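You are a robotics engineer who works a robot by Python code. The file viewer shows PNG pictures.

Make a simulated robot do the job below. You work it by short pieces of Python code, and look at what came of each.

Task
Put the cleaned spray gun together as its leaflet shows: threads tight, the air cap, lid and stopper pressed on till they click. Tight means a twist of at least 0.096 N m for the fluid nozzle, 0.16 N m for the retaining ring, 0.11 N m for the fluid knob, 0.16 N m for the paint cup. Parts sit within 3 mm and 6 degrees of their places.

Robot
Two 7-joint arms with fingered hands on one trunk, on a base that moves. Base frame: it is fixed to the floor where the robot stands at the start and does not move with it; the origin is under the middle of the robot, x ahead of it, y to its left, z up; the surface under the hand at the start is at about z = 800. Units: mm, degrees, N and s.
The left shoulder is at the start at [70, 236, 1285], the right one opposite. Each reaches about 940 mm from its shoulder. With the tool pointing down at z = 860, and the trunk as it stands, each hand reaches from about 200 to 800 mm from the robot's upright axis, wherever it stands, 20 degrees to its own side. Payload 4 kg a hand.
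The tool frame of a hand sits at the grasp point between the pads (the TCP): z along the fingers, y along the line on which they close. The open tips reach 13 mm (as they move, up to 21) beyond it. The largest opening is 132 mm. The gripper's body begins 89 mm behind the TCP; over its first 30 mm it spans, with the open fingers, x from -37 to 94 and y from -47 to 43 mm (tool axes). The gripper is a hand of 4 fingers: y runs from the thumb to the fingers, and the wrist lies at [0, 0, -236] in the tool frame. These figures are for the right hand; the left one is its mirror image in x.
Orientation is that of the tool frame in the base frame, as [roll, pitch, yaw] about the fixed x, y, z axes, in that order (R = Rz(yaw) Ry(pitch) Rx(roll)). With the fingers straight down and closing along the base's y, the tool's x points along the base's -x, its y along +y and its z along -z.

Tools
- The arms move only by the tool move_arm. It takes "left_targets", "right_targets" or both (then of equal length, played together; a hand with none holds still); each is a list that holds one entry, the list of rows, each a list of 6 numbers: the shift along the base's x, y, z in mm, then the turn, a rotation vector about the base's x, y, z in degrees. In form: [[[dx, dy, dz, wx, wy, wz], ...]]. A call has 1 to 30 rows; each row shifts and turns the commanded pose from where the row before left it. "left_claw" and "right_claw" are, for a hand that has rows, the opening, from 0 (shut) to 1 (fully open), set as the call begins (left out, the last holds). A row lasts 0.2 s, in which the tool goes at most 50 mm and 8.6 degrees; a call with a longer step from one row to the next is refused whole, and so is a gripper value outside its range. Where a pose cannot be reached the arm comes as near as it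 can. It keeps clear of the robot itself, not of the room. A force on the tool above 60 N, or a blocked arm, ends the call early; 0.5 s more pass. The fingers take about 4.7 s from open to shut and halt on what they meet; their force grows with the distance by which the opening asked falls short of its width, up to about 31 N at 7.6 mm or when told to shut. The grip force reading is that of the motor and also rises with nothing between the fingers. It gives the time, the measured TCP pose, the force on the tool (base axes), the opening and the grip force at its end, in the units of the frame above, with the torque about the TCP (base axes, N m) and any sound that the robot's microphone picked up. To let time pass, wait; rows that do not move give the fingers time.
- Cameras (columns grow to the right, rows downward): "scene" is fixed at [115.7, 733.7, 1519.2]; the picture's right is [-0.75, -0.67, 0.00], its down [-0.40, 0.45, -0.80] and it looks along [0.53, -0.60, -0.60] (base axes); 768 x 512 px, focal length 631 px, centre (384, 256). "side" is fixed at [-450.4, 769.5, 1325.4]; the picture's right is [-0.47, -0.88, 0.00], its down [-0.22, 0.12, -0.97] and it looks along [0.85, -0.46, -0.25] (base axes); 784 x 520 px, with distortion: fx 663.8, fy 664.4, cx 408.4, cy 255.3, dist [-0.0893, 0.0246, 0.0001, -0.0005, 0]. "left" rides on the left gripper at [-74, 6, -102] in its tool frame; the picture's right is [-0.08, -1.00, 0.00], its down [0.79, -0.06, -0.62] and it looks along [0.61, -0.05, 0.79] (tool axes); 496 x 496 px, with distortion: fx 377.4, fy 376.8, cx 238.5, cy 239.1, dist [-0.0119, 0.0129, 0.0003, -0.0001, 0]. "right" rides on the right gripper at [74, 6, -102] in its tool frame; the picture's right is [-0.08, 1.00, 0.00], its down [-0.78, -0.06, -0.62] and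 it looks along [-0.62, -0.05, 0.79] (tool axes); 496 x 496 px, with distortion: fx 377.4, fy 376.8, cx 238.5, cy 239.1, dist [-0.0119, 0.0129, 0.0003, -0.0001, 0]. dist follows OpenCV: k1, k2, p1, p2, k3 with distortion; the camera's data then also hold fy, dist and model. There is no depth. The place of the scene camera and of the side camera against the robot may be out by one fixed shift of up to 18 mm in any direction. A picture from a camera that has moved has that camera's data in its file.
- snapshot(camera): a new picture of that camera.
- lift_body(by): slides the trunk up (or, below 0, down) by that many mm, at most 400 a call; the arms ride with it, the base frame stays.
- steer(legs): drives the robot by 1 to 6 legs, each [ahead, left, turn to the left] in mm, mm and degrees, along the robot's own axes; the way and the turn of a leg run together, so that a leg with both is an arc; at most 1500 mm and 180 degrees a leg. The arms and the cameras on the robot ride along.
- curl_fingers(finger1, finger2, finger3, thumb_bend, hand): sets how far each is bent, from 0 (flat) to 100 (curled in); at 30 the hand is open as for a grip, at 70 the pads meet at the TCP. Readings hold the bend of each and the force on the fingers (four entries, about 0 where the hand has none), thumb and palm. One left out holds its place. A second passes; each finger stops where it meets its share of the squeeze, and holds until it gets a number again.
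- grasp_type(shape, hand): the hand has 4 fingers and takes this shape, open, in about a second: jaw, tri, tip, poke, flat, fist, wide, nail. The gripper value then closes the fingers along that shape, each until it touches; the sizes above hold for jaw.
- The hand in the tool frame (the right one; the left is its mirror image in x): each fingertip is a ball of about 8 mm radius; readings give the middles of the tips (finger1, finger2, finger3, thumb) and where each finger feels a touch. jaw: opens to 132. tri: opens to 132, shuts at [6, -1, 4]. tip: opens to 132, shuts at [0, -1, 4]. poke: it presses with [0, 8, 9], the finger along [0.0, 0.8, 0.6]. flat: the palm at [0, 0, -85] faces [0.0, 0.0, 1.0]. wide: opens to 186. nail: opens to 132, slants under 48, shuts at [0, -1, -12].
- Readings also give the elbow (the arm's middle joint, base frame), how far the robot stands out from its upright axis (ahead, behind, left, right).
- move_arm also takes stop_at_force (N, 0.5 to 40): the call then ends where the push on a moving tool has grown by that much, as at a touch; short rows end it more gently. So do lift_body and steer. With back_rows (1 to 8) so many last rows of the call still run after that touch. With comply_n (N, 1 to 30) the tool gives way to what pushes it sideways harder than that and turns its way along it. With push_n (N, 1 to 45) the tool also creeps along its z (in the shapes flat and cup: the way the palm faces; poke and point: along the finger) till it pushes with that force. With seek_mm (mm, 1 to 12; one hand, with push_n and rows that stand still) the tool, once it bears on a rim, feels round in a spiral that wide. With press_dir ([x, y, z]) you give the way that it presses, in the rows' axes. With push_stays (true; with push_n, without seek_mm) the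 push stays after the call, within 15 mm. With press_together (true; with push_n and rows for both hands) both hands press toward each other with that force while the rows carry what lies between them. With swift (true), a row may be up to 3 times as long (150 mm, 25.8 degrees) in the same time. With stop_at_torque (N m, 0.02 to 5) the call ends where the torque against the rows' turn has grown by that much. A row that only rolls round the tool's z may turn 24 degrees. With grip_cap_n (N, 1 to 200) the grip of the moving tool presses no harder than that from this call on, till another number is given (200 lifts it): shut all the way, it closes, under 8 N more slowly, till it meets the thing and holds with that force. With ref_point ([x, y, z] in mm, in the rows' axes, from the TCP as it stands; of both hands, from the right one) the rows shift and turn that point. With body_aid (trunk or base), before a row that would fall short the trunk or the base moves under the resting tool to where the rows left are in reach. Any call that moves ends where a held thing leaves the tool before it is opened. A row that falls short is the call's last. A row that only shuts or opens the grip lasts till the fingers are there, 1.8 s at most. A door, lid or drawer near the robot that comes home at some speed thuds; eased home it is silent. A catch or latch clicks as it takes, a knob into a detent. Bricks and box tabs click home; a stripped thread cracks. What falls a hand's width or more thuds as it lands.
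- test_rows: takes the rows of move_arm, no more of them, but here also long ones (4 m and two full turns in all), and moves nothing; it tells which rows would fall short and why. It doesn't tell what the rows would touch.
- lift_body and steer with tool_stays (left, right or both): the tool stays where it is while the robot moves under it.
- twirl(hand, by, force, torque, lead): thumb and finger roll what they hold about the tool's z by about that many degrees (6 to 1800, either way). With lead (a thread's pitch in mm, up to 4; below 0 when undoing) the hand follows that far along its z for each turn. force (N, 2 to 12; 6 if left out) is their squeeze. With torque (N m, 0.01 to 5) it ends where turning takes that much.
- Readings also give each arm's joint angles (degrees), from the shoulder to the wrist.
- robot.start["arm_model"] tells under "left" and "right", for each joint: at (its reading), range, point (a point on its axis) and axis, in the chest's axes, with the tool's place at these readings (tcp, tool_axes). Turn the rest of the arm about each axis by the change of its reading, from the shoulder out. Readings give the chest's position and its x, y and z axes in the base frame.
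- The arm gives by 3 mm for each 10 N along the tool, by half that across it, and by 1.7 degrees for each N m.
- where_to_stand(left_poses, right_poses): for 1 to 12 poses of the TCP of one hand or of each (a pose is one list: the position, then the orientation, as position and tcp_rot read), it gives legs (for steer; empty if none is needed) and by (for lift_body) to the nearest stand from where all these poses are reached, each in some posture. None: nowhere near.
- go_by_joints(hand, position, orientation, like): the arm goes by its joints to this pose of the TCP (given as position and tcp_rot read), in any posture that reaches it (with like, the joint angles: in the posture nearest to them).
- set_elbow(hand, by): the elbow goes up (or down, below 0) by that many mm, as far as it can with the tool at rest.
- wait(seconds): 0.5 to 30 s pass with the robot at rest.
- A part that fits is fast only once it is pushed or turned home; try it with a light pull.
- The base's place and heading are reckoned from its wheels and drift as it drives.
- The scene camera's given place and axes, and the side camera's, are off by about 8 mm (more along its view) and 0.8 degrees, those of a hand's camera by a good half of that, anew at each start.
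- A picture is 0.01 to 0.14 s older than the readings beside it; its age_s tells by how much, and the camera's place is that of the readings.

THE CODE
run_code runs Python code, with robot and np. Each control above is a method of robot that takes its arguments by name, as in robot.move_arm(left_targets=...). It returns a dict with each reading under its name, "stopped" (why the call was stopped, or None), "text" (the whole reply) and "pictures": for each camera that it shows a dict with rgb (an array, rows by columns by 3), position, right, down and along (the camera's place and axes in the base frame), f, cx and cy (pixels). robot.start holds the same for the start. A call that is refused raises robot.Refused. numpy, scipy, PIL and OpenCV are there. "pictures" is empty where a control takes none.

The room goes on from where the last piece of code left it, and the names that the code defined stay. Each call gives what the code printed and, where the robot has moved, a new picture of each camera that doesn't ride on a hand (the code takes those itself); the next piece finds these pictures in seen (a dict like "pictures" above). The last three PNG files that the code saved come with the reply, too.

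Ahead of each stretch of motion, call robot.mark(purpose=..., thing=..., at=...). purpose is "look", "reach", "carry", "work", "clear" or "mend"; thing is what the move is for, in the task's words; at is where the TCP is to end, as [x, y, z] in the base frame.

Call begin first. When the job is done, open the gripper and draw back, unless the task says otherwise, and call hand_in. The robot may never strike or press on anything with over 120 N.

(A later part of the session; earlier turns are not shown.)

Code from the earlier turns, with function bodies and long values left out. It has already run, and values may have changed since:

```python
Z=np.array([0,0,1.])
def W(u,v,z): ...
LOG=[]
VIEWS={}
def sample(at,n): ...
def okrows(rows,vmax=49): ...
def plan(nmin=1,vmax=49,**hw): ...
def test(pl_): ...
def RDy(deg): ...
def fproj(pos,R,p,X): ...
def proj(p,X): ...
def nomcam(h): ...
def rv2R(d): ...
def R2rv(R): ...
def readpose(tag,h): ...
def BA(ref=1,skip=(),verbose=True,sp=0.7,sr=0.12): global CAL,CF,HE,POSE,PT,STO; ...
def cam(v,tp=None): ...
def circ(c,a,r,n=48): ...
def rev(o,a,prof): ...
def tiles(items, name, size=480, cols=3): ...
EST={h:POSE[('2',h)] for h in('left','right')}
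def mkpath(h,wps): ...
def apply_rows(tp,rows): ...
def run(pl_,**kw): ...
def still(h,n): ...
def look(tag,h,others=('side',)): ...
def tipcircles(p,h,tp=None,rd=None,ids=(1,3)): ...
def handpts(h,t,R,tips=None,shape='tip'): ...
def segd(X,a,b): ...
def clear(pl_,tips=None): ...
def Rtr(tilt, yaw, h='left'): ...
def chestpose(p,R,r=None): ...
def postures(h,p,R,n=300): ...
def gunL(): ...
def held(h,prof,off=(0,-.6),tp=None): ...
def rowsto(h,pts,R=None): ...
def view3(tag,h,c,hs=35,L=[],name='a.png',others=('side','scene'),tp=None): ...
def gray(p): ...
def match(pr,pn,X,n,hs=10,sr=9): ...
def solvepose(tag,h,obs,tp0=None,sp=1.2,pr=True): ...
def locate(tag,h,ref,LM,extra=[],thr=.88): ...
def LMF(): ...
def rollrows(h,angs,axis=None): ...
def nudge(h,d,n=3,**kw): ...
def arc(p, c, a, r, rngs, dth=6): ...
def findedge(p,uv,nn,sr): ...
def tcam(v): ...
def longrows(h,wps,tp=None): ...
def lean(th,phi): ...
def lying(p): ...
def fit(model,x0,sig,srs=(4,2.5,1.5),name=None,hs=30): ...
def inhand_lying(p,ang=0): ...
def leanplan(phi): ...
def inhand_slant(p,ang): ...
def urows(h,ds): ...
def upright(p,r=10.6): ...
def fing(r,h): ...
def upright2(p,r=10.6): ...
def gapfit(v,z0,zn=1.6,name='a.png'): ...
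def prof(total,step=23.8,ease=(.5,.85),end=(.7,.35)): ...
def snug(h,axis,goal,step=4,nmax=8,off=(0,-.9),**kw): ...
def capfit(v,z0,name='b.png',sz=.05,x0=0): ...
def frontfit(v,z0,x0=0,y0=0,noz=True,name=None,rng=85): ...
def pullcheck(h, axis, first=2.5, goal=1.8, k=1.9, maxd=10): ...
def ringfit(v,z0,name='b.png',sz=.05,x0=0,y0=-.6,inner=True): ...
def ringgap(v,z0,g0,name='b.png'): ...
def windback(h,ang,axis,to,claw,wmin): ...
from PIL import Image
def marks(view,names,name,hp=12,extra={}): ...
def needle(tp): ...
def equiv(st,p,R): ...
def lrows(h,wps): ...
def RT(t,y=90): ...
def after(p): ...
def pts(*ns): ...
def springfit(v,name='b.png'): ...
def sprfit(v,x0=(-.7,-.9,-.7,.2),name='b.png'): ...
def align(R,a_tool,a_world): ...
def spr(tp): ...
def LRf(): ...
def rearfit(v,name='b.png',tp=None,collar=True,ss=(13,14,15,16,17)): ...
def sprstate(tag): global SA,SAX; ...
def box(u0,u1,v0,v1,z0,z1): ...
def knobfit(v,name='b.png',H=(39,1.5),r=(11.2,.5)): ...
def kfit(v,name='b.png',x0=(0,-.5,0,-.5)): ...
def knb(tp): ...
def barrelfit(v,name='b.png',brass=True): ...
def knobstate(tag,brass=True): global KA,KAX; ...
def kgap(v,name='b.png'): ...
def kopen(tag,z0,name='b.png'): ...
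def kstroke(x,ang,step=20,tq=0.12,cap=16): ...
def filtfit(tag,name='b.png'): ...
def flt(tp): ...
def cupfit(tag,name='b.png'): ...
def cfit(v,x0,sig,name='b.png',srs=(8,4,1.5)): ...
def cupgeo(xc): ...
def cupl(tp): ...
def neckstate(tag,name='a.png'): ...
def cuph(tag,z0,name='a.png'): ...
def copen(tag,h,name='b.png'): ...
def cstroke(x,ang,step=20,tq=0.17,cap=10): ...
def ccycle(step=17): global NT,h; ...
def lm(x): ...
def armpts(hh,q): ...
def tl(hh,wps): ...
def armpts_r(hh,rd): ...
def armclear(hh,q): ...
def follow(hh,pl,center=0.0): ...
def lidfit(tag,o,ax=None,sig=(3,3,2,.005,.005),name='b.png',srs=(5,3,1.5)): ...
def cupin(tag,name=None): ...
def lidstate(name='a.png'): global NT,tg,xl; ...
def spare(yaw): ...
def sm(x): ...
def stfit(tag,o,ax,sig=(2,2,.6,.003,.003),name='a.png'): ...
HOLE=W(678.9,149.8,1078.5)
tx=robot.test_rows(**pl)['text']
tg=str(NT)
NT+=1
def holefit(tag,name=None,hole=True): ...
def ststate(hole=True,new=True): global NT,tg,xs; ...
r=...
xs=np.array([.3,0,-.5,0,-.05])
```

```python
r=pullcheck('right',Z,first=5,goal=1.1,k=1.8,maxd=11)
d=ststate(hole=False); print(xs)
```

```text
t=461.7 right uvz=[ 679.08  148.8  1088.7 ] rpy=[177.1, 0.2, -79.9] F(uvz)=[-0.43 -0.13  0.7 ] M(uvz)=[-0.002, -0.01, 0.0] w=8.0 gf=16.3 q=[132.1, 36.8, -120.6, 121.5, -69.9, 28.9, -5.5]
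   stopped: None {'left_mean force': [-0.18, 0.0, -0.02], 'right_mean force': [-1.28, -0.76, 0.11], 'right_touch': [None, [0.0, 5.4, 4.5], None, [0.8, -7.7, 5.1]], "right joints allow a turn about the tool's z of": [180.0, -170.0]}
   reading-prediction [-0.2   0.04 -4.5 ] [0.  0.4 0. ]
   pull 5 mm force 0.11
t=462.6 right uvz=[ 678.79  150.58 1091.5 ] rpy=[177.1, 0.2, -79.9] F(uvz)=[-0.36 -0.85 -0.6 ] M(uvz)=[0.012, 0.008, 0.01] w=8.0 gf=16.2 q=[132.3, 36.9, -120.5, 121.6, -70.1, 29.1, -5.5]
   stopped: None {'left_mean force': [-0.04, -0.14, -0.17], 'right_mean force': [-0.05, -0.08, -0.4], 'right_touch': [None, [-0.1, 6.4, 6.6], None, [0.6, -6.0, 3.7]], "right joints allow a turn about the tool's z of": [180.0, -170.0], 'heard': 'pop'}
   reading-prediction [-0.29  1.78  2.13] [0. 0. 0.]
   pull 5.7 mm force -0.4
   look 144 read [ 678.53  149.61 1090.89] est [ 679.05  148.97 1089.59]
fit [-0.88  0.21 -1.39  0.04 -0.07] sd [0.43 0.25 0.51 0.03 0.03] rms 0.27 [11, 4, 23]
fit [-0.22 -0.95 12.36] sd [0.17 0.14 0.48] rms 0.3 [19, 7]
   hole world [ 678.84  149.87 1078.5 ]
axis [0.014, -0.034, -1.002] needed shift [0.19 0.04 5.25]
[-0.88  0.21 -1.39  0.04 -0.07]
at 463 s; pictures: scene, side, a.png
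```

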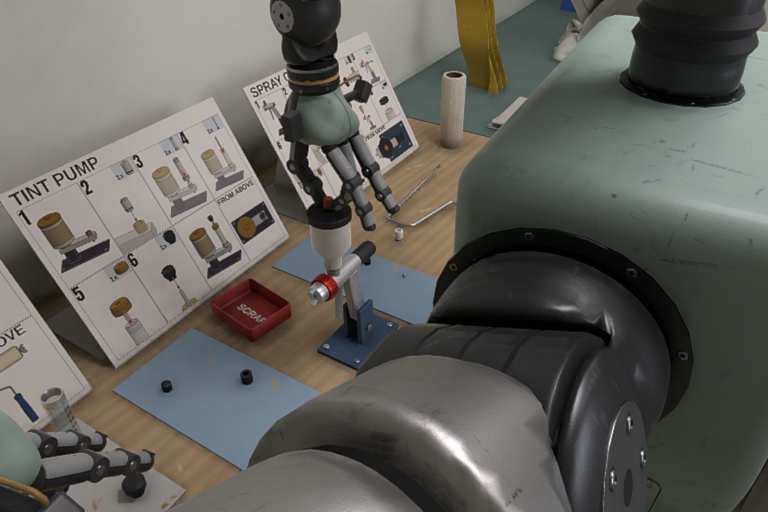

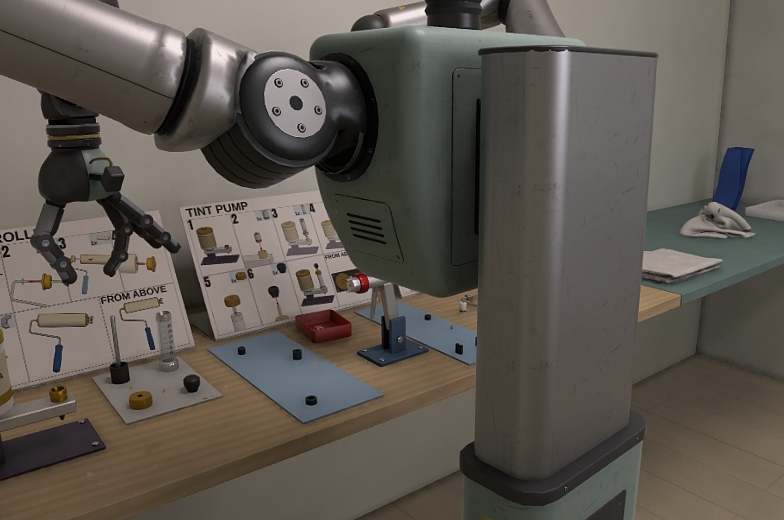

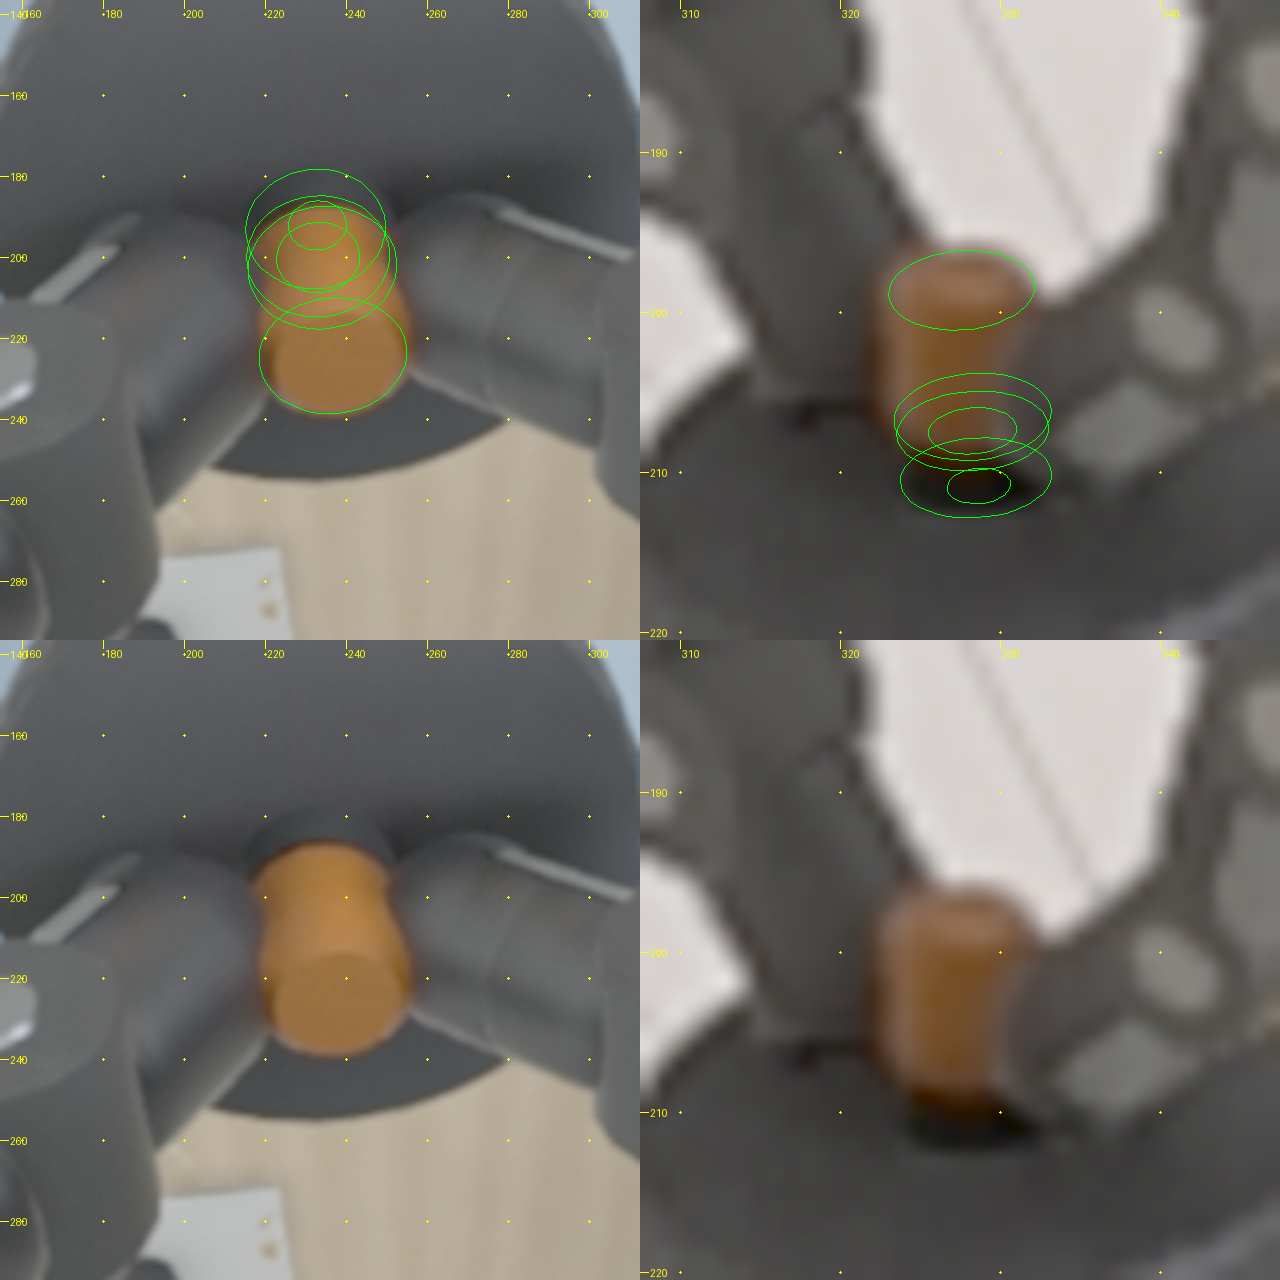

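```python
def lidz(tag):
    ps=cam(tag+'_scene'); return fit(lambda x:[(ps,HOLE+(x[0]-15.2)*Z,Z,29.55,[(-50,50)])],[0],[3],srs=(2.5,1.5,1))[0]
print([round(lidz(k),2) for k in ['134','135','139','142','143','144']])
robot.mark(purpose='mend',thing='stopper',at=list(map(float,W(678.8,149.8,1088))))
r=run(urows('right',[(0,0,3),(0,0,3),(0,0,0)]))
xs=np.array([-.3,.2,-1.2,0,-.06]); d=ststate(hole=False); print(xs)
```

```text
fit [0.5] sd [0.4] rms 0.1 [17]
fit [0.5] sd [0.4] rms 0.1 [17]
fit [0.5] sd [0.4] rms 0.1 [17]
fit [0.5] sd [0.4] rms 0.1 [17]
fit [0.48] sd [0.4] rms 0.1 [17]
fit [0.5] sd [0.4] rms 0.1 [17]
[np.float64(0.5), np.float64(0.5), np.float64(0.5), np.float64(0.5), np.float64(0.48), np.float64(0.5)]
t=463.3 right uvz=[ 678.26  149.86 1096.2 ] rpy=[177.1, 0.2, -79.9] F(uvz)=[-0.14  0.33 -0.8 ] M(uvz)=[0.01, -0.002, -0.01] w=7.9 gf=15.6 q=[132.8, 36.8, -120.2, 121.2, -70.5, 29.9, -5.8]
   stopped: None {'right_touch': [None, [-0.4, 6.1, 5.2], None, [1.4, -6.8, 3.3]], "right joints allow a turn about the tool's z of": [180.0, -170.0]}
   reading-prediction [-0.8   0.88  0.62] [0. 0. 0.]
   look 145 read [ 678.46  150.13 1096.34] est [ 678.97  149.06 1095.65]
fit [-0.53  0.26 -1.66  0.02 -0.07] sd [0.44 0.27 0.53 0.03 0.03] rms 0.29 [11, 2, 23]
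fit [ 0.5  -0.54 17.82] sd [0.17 0.14 0.49] rms 0.32 [19, 8]
   hole world [ 678.09  149.7  1078.52]
axis [0.022, -0.017, -1.002] needed shift [-0.61 -0.62 -0.45]
[-0.53  0.26 -1.66  0.02 -0.07]
at 463 s; pictures: scene, side, a.png
```

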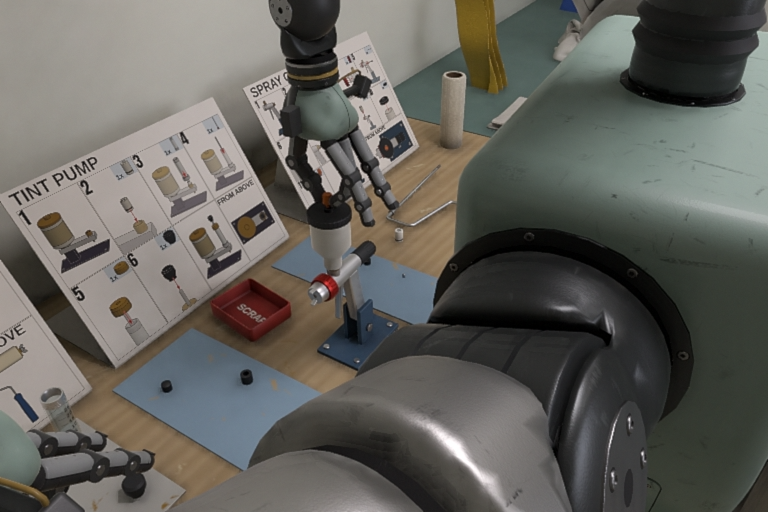

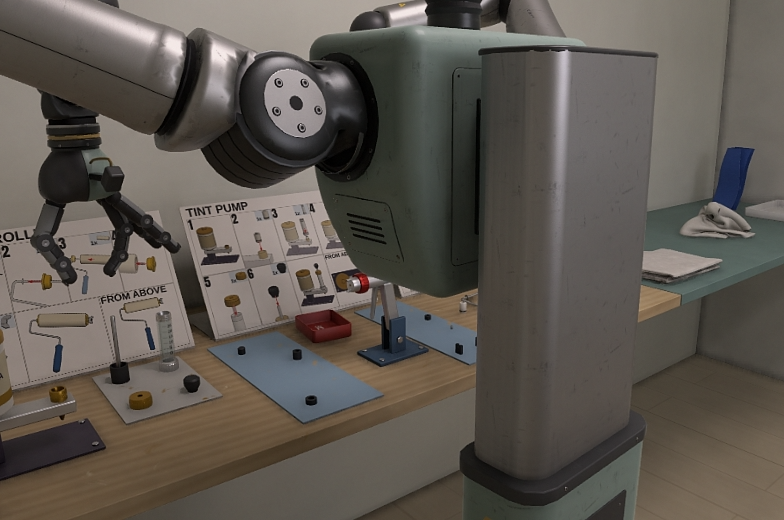

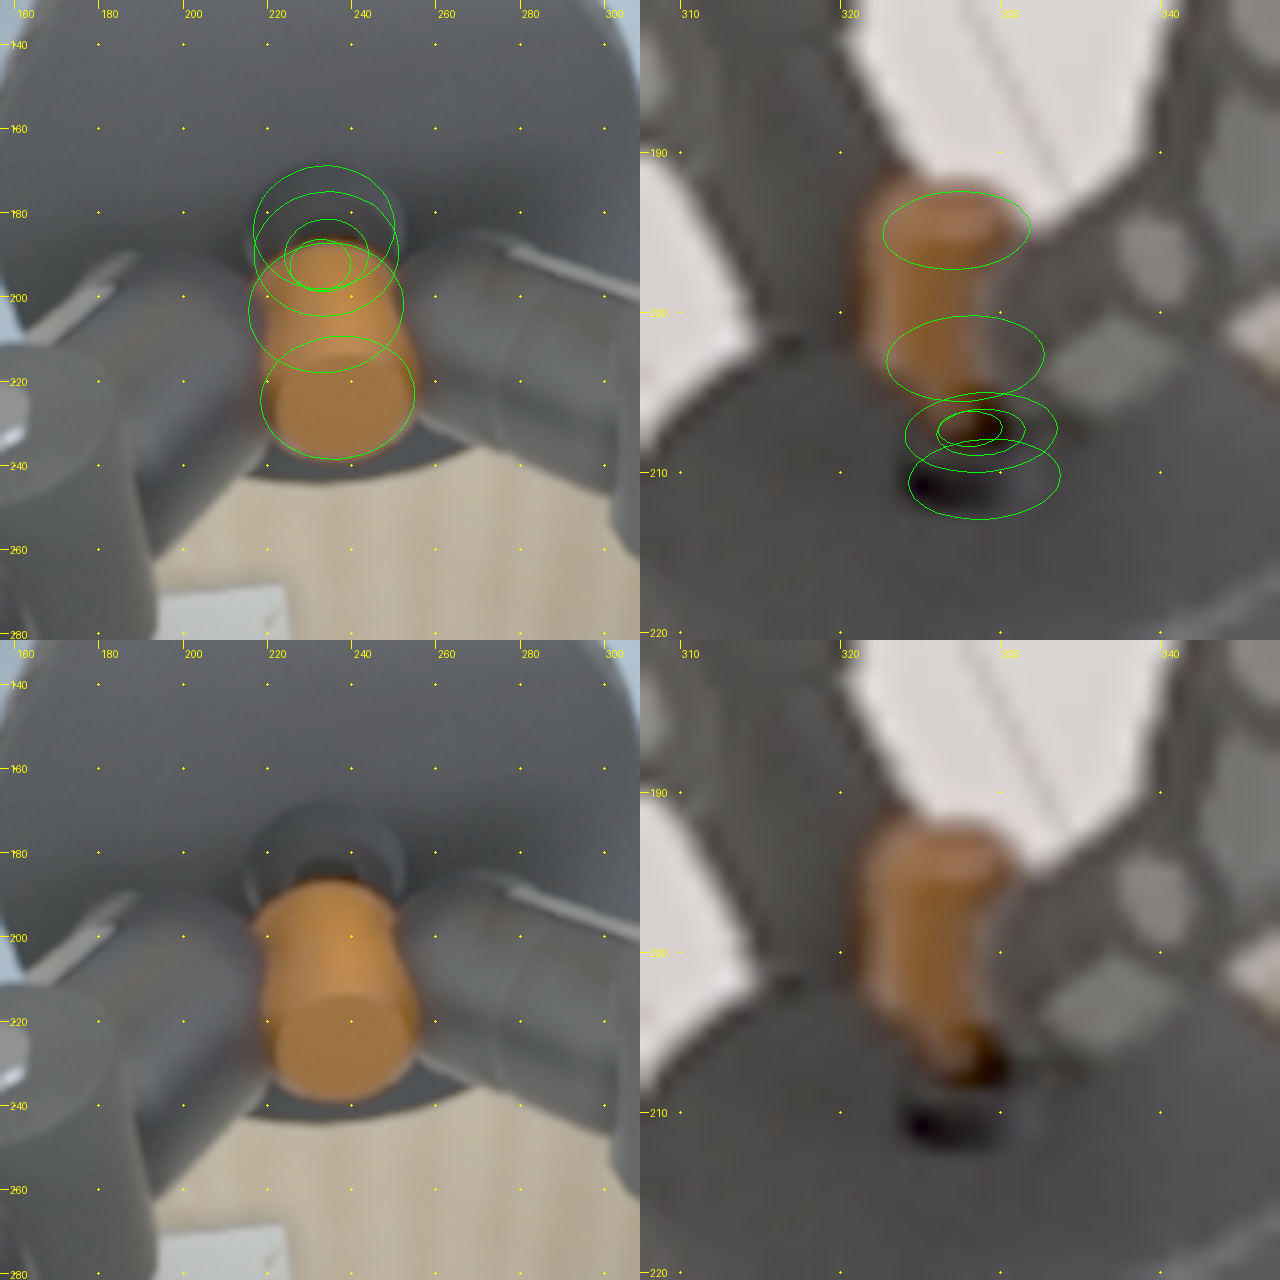

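```python
EST['right']=(readpose(tg,'right')[0],EST['right'][1])
r=run(urows('right',[(-.2,-.5,-.8)]+[(0,0,-1.1)]*5),stop_at_force=3); fing(r,'right')
if r['right_position'][2]<1092.5 and not r.get('heard'):
    r=run(still('right',6),push_n=8,press_dir=[0,0,-1]); fing(r,'right')
xs=np.array([-.3,.2,-1.2,0,-.06]); d=ststate(hole=False); print(xs)
```

```text
t=464.8 right uvz=[ 677.51  149.08 1090.  ] rpy=[177.1, 0.2, -79.9] F(uvz)=[ 0.59 -0.11  0.5 ] M(uvz)=[0.039, -0.007, -0.01] w=7.0 gf=16.1 q=[132.1, 37.1, -120.4, 121.8, -70.2, 28.9, -5.5]
   stopped: None {'right_touch': [None, [0.9, 6.0, 5.2], None, [1.9, -7.0, 3.5]], "right joints allow a turn about the tool's z of": [180.0, -170.0]}
   reading-prediction [-0.75 -0.55 -0.04] [0. 0. 0.]
   tips [[23.5, 84.2, 1.8], [-0.2, 11.2, 4.7], [-22.6, 78.1, 3.0], [-0.2, -14.2, 2.1]] [19.0, 69.0, 26.0, 67.0] [0.0, 14.8, 0.1, 0.0, 15.3, 0.0]
t=466.2 right uvz=[ 677.87  149.42 1090.2 ] rpy=[177.5, 0.2, -80.0] F(uvz)=[1.34 0.67 8.  ] M(uvz)=[-0.056, -0.142, 0.0] w=7.2 gf=16.0 q=[132.0, 37.1, -120.3, 121.9, -70.2, 28.4, -5.3]
   stopped: None {'left_mean force': [0.06, 0.01, -0.11], 'right_mean force': [0.86, -0.36, 7.41], 'right_touch': [None, [-0.4, 6.1, 5.4], None, [0.8, -10.2, 6.2]], "right joints allow a turn about the tool's z of": [180.0, -170.0], 'heard': 'snap'}
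   reading-prediction [-0.31 -0.16  0.16] [-0.  -0.4 -0.1]
   tips [[23.5, 84.2, 1.8], [-0.2, 11.2, 4.7], [-22.6, 78.1, 3.0], [-0.2, -14.2, 2.1]] [19.0, 68.0, 26.0, 67.0] [0.1, 15.9, 0.1, 0.0, 27.6, 0.1]
   look 146 read [ 677.7   148.91 1089.24] est [ 677.87  149.42 1090.2 ]
fit [-0.6  -0.6  -1.54  0.01 -0.03] sd [0.44 0.24 0.51 0.03 0.03] rms 0.17 [11, 4, 22]
fit [-0.48 -1.24 10.71] sd [0.17 0.12 0.45] rms 0.27 [19, 7]
   hole world [ 678.47  149.43 1078.49]
axis [-0.012, -0.011, -1.0] needed shift [0.33 0.13 6.75]
[-0.6  -0.6  -1.54  0.01 -0.03]
at 466 s; pictures: scene, side, a.png
```

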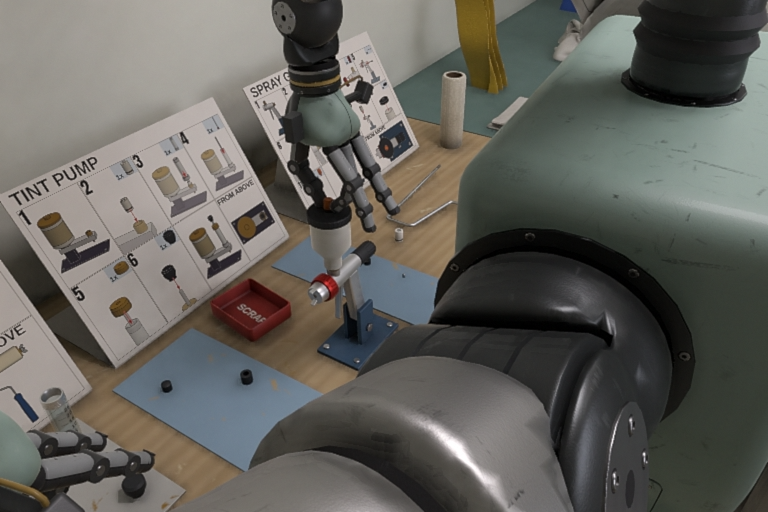

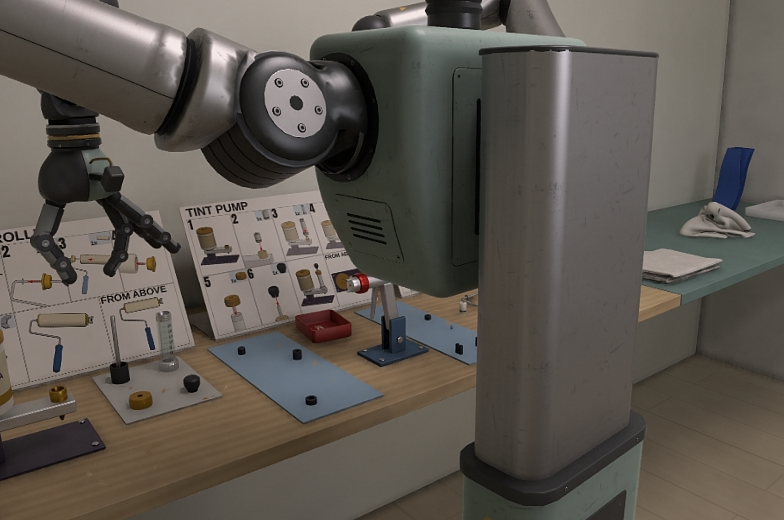

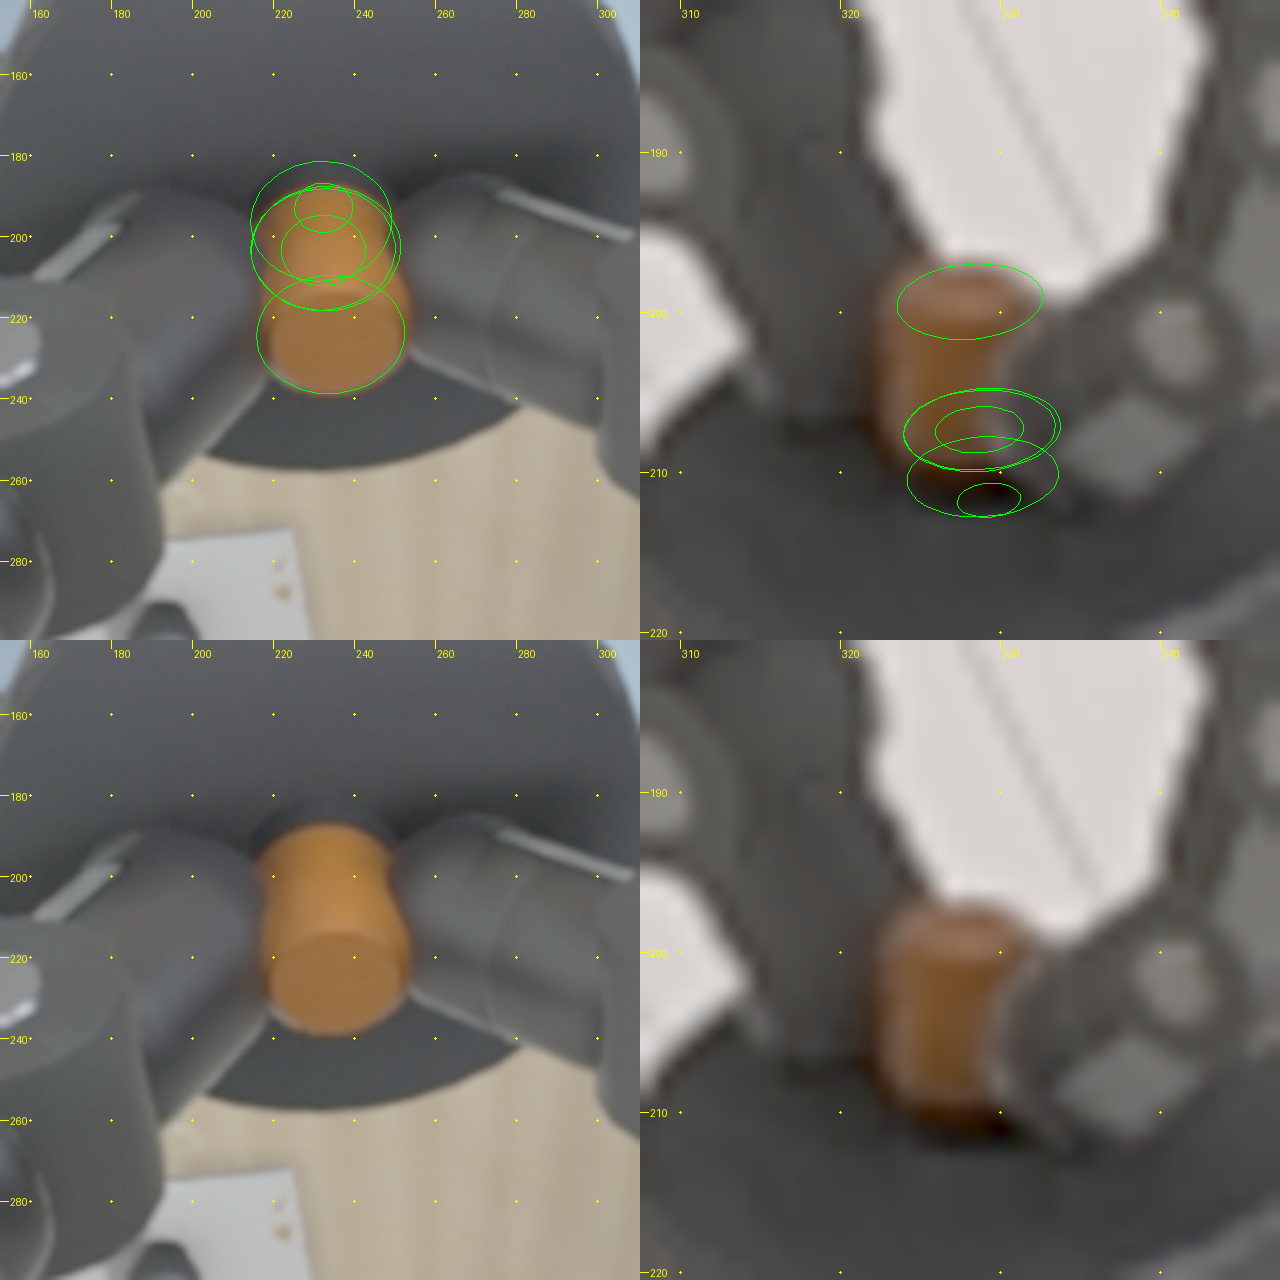

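```python
def stz(tag):
    ps=cam(tag+'_scene'); return fit(lambda x:[(ps,HOLE+x[0]*Z,Z,6.4,[(-40,5)])],[0],[3],srs=(2.5,1.5,1))[0]
print({k:round(stz(k),2) for k in ['141','142','143','144','146']})
robot.mark(purpose='work',thing='stopper',at=list(map(float,W(678.3,149.5,1091))))
r=run(still('right',3),grip_cap_n=1); fing(r,'right')
```

```text
fit [1.75] sd [0.59] rms 0.2 [8]
fit [0.66] sd [0.56] rms 0.1 [8]
fit [-0.09] sd [0.59] rms 0.21 [8]
fit [1.93] sd [0.55] rms 0.05 [8]
fit [0.51] sd [0.55] rms 0.05 [8]
{'141': np.float64(1.75), '142': np.float64(0.66), '143': np.float64(-0.09), '144': np.float64(1.93), '146': np.float64(0.51)}
t=467.3 right uvz=[ 678.2   149.56 1090.2 ] rpy=[177.4, 0.3, -80.1] F(uvz)=[1.86 0.17 9.5 ] M(uvz)=[-0.037, -0.095, 0.01] w=8.0 gf=1.8 q=[132.0, 37.1, -120.3, 121.8, -70.2, 28.5, -5.3]
   stopped: None {'left_mean force': [-0.11, 0.07, -0.17], 'right_mean force': [1.35, -0.13, 8.44], 'right_touch': [None, [-0.3, 6.3, 5.0], None, [1.4, -10.5, 9.3]], "right joints allow a turn about the tool's z of": [180.0, -170.0]}
   reading-prediction [0.33 0.14 0.  ] [ 0.1  0.1 -0.1]
   tips [[23.1, 89.8, -1.7], [-0.1, 11.2, 5.5], [-22.9, 87.9, -0.9], [-0.2, -14.2, 2.1]] [13.0, 67.0, 16.0, 67.0] [0.0, 3.4, 0.0, 0.0, 17.3, 0.1]
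at 467 s; pictures: scene, side
```

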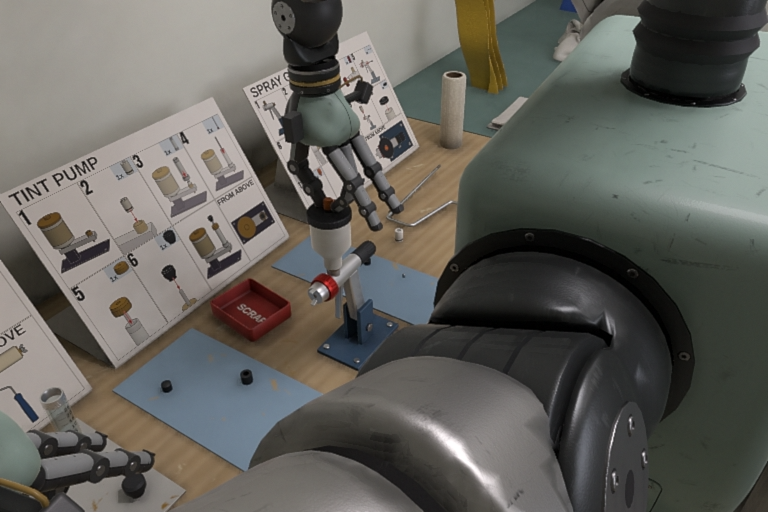

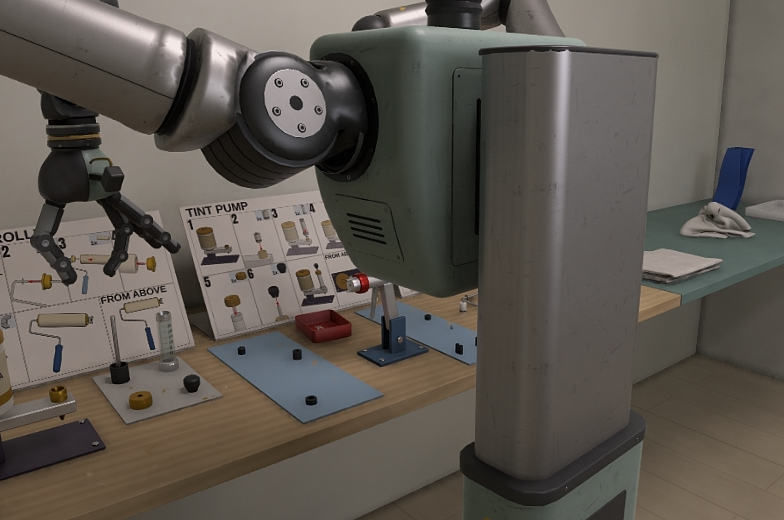

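```python
look(str(NT),'right',('scene',)); tg=str(NT); NT+=1; print(stz(tg))
r=run(urows('right',[(0,0,2),(0,0,1.6),(0,0,0),(0,0,0),(0,0,0)])); fing(r,'right')
look(str(NT),'right',('scene',)); tg=str(NT); NT+=1; print(stz(tg))
```

```text
look 147 read [ 678.06  149.05 1089.28] est [ 677.91  149.43 1090.2 ]
fit [0.28] sd [0.55] rms 0.04 [8]
0.28077161303743237
t=468.4 right uvz=[ 677.08  148.95 1090.9 ] rpy=[176.8, 0.3, -79.5] F(uvz)=[ 1.51  1.05 -1.4 ] M(uvz)=[-0.012, -0.008, 0.02] w=7.2 gf=1.4 q=[132.0, 37.1, -120.2, 121.6, -70.4, 29.3, -6.1]
   stopped: None {'left_mean force': [-0.2, -0.03, -0.02], 'right_mean force': [0.9, 1.2, -0.39], 'right_touch': [None, [0.2, 4.8, 5.0], None, [1.1, -10.8, 7.6]], "right joints allow a turn about the tool's z of": [180.0, -170.0]}
   reading-prediction [-0.83 -0.48 -2.9 ] [0.05 0.65 0.55]
   tips [[22.8, 95.3, -6.2], [-0.1, 11.2, 5.5], [-23.1, 96.7, -6.6], [0.5, -15.3, 3.5]] [7.0, 67.0, 6.0, 67.0] [0.0, 1.2, 0.1, 0.0, 4.8, 0.1]
   look 148 read [ 677.17  149.44 1091.26] est [ 677.82  149.39 1093.51]
fit [0.2] sd [0.55] rms 0.06 [8]
0.19972892981699458
at 468 s; pictures: scene, side
```

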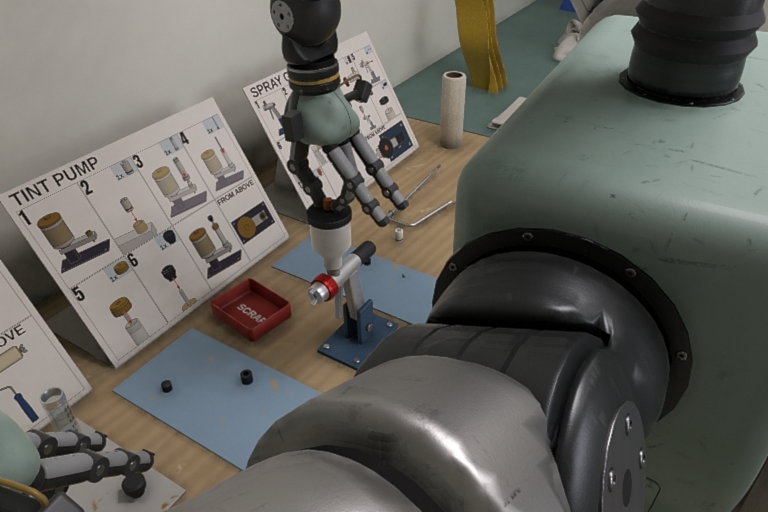

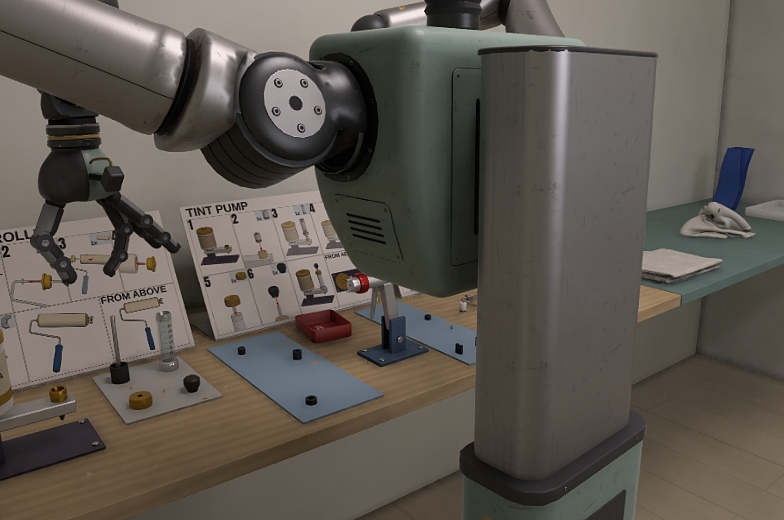

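```python
robot.mark(purpose='clear',thing='stopper',at=list(map(float,W(665,-40,1130))))
r=run(still('right',3),right_claw=0.25,grip_cap_n=200); fing(r,'right')
xs=np.array([0,-1,1.5,0,-.05]); d=ststate(hole=False); print(xs); print(stz(tg))
tiles([(cam(k+'_scene'),HOLE+6*Z,18,[],.5) for k in ['142',tg]]+[(cam(k+'_right'),HOLE+6*Z,18,[],.5) for k in ['142',tg]],'a.png',size=640,cols=2)
```

```text
t=470.4 right uvz=[ 678.05  148.17 1090.4 ] rpy=[176.8, 0.3, -79.5] F(uvz)=[-0.22 -0.67 -0.2 ] M(uvz)=[-0.021, -0.006, 0.0] w=33.1 gf=0.1 q=[132.1, 37.1, -120.2, 121.5, -70.5, 29.4, -6.1]
   stopped: None {'left_mean force': [-0.15, -0.05, -0.05], 'right_mean force': [0.33, 0.63, 0.02], "right joints allow a turn about the tool's z of": [180.0, -170.0]}
   reading-prediction [ 0.23 -1.22 -3.11] [0.02 0.33 0.28]
   tips [[22.4, 102.7, -13.1], [0.1, 25.3, 5.7], [-23.6, 101.7, -12.0], [-0.1, -26.4, 4.1]] [2.0, 60.0, 2.0, 60.0] [0.0, 0.0, 0.0, 0.0, 0.1, 0.1]
   look 149 read [ 677.69  148.42 1090.27] est [ 677.85  149.26 1093.2 ]
fit [-1.01 -1.07  0.95  0.02 -0.08] sd [0.43 0.25 0.52 0.03 0.03] rms 0.27 [11, 4, 27]
fit [-0.29 -1.98 11.81] sd [0.18 0.14 0.52] rms 0.27 [19, 3]
   hole world [ 679.02  148.78 1078.37]
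axis [0.028, -0.018, -1.003] needed shift [-0.21 -0.32  8.16]
[-1.01 -1.07  0.95  0.02 -0.08]
fit [0.15] sd [0.55] rms 0.08 [8]
0.15286135666009054
at 470 s; pictures: scene, side, a.png
```

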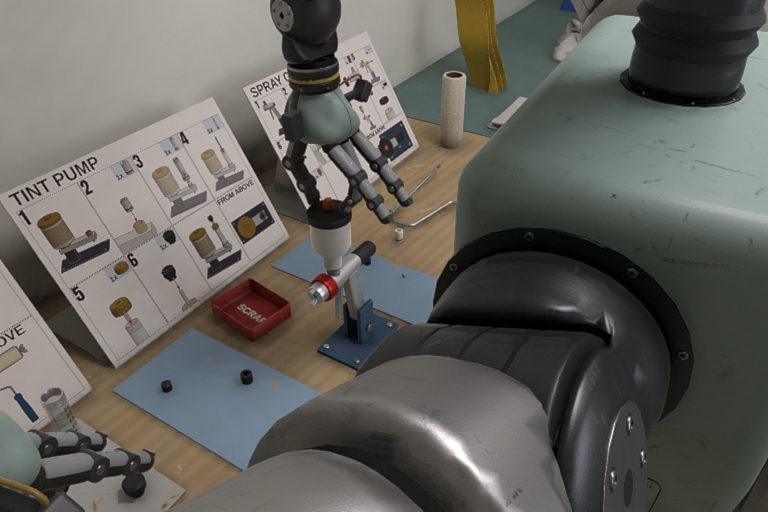

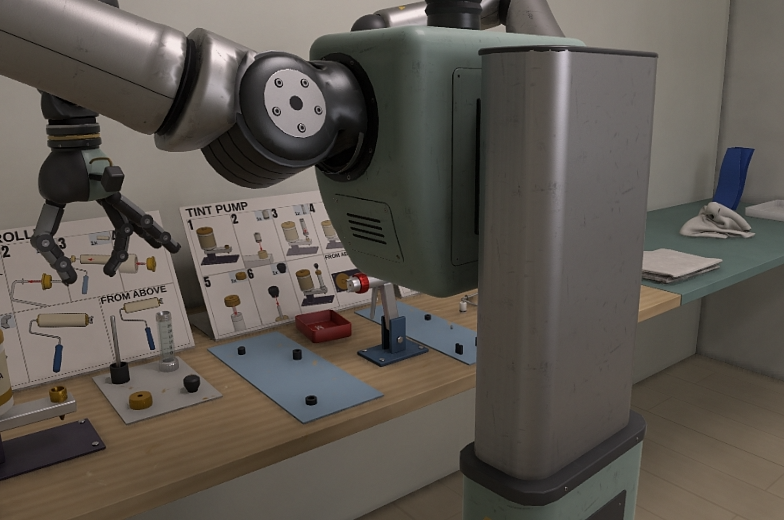

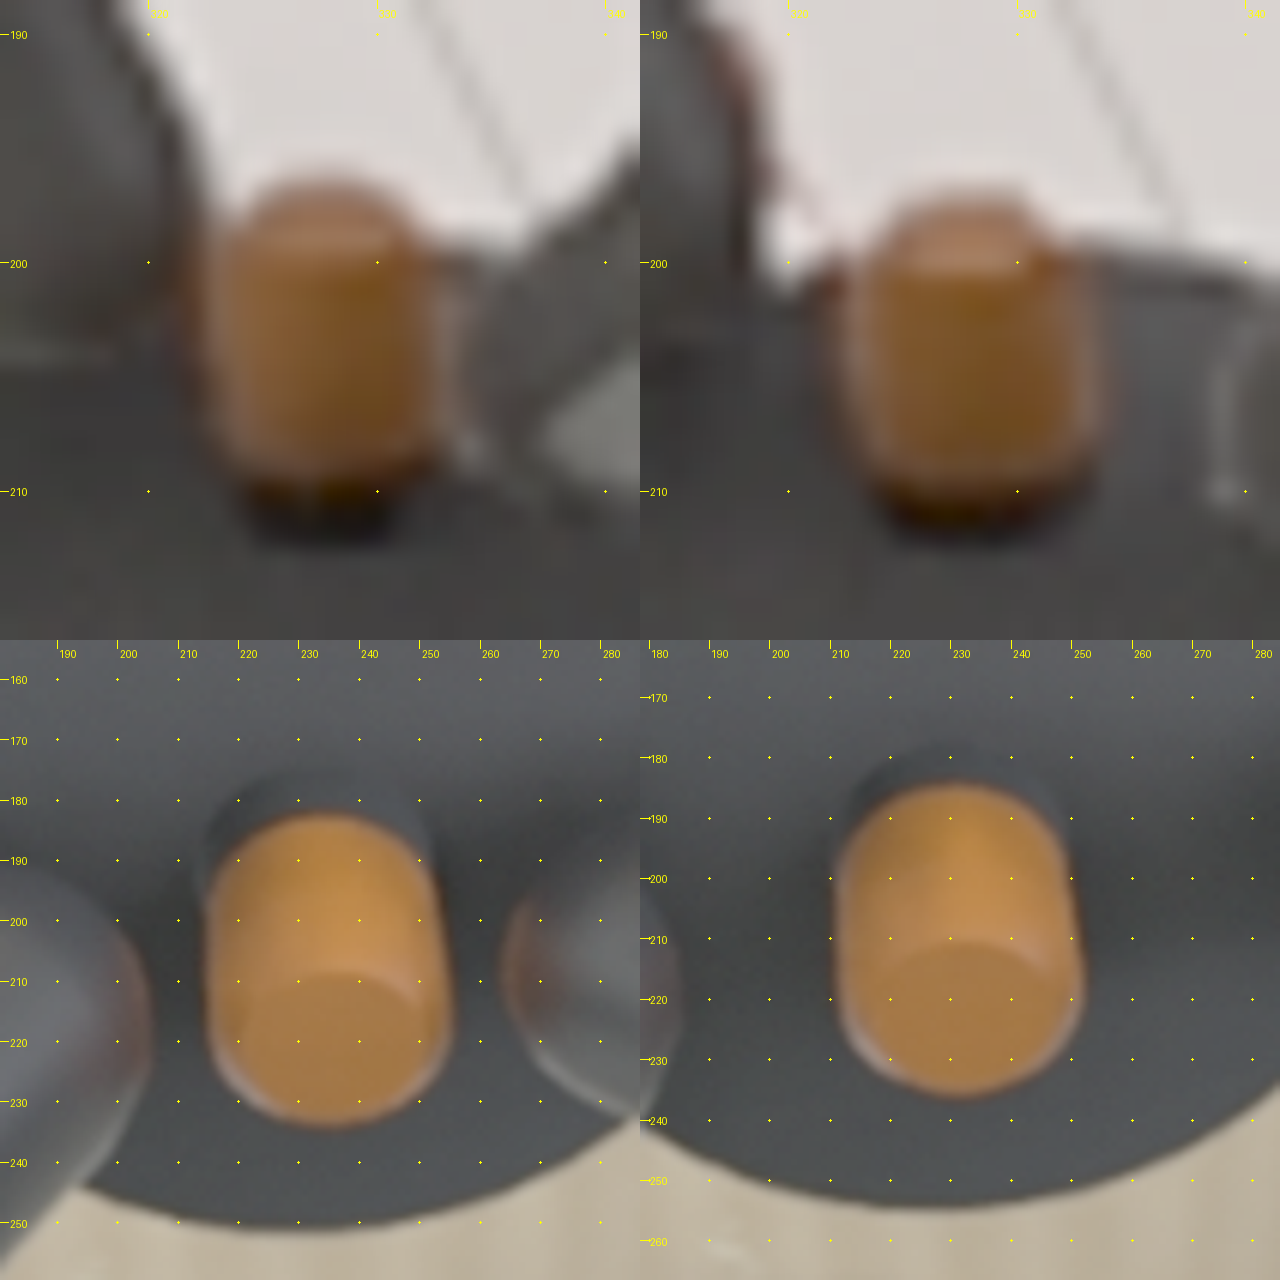

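```python
EST['right']=readpose(tg,'right')[:2]; R0=EST['right'][1]
pl=plan(nmin=8,right=[(W(678,148,1128),R0),(W(672,70,1150),RDy(90)),(W(655,-60,1150),RDy(90))])
tx=robot.test_rows(**pl)['text']; print(tx[:200]); assert tx.startswith('every')
clear(pl)
robot.mark(purpose='clear',thing='spray gun',at=list(map(float,W(655,-60,1150))))
r=run(pl,right_claw=0.7)
look(str(NT),'right',('scene','side','left')); tg=str(NT); NT+=1
print([(x_['t'],x_['heard']) for x_ in LOG if x_.get('heard')]); print(stz(tg),lidz(tg))
tiles([(cam(tg+'_scene'),W(679,130,980),135,[],.8),(cam(tg+'_side'),W(679,130,900),200,[],.8)],'a.png',size=740,cols=2)
ims=[Image.fromarray(VIEWS[k]['rgb']) for k in ['0_scene',tg+'_scene','0_side',tg+'_side']]
out=Image.new('RGB',(1568,1040))
for i,im in enumerate(ims): out.paste(im,(784*(i%2),520*(i//2)))
out.save('b.png')
```

```text
right hand would fall short: row 8 (row 8: joint 3, 5 at its end (1 is at the shoulder); short by 12.0 mm and 0.0 degrees; another posture of the arm reaches the last pose; with body_aid the robot loo
Traceback (most recent call last):
  File "code187", line 3, in <module>
    tx=robot.test_rows(**pl)['text']; print(tx[:200]); assert tx.startswith('every')
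                                                              ~~~~~~~~~~~~~^^^^^^^^^
AssertionError
at 470 s; pictures: scene, side
```

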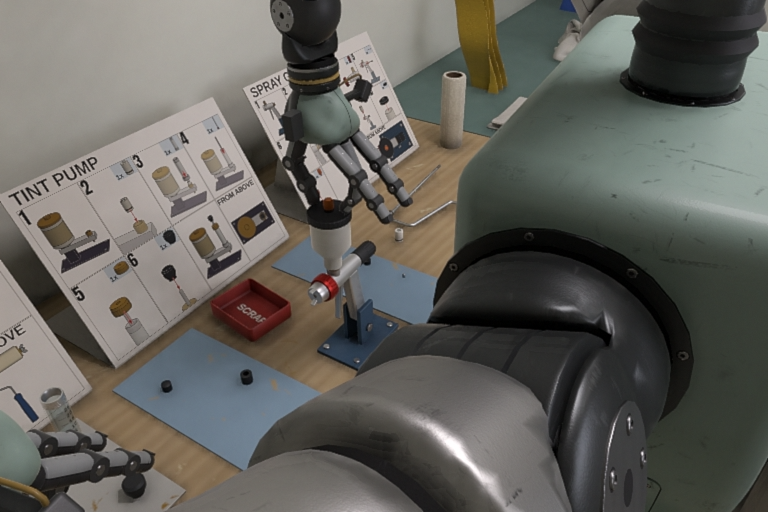

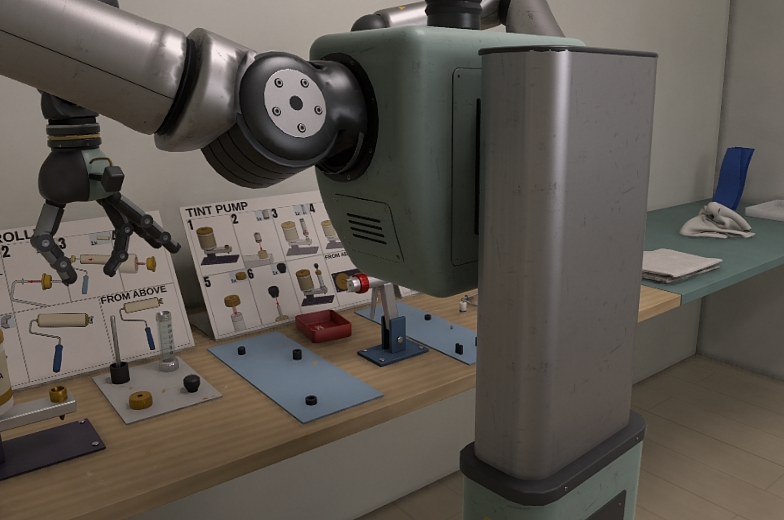

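```python
for e in [(690,-50,1130),(705,-50,1120),(725,-50,1110)]:
    pl=plan(nmin=8,right=[(W(678,148,1126),R0),(W(684,70,1140),RDy(90)),(W(*e),RDy(90))])
    tx=robot.test_rows(**pl)['text']; print(e,tx[:150])
    if tx.startswith('every'): break
assert tx.startswith('every')
clear(pl)
robot.mark(purpose='clear',thing='spray gun',at=list(map(float,W(*e))))
r=run(pl,right_claw=0.7)
look(str(NT),'right',('scene','side','left')); tg=str(NT); NT+=1
print([(x_['t'],x_['heard']) for x_ in LOG if x_.get('heard')]); print(stz(tg),lidz(tg))
tiles([(cam(tg+'_scene'),W(679,130,980),135,[],.8),(cam(tg+'_side'),W(679,130,900),200,[],.8)],'a.png',size=740,cols=2)
ims=[Image.fromarray(VIEWS[k]['rgb']) for k in ['0_scene',tg+'_scene','0_side',tg+'_side']]
out=Image.new('RGB',(1568,1040))
for i,im in enumerate(ims): out.paste(im,(784*(i%2),520*(i//2)))
out.save('b.png')
```

```text
(690, -50, 1130) every row is in reach
right fingertips at the last pose, as now bent (base frame): [[591.0, 34.0, 1141.0], [663.0, 70.0, 1123.0], [583.0, 79.0, 1141.0
right clearance {'cup': (3, 0)}
t=472.6 right uvz=[ 690.03  -47.85 1128.3 ] rpy=[-180.0, -0.2, -80.0] F(uvz)=[ 0.39 -0.07  0.5 ] M(uvz)=[0.0, 0.0, 0.01] w=91.5 gf=0.0 q=[152.3, 58.9, -140.3, 116.9, -84.0, 27.5, -39.6]
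   stopped: None {"right joints allow a turn about the tool's z of": [210.0, -130.0]}
   reading-prediction [ 0.03  2.15 -1.7 ] [-0.2  0.  -0.2]
   look 150 read [ 690.09  -48.82 1127.83] est [ 690.01  -49.25 1129.4 ]
[(36.5, 'thud'), (146.9, 'snap'), (436.0, 'snap'), (460.8, 'snap'), (462.6, 'pop'), (466.2, 'snap')]
fit [0.11] sd [0.55] rms 0.05 [8]
fit [0.5] sd [0.4] rms 0.1 [17]
0.10634858494597053 0.49842546049364067
at 473 s; pictures: scene, side, a.png, b.png
```

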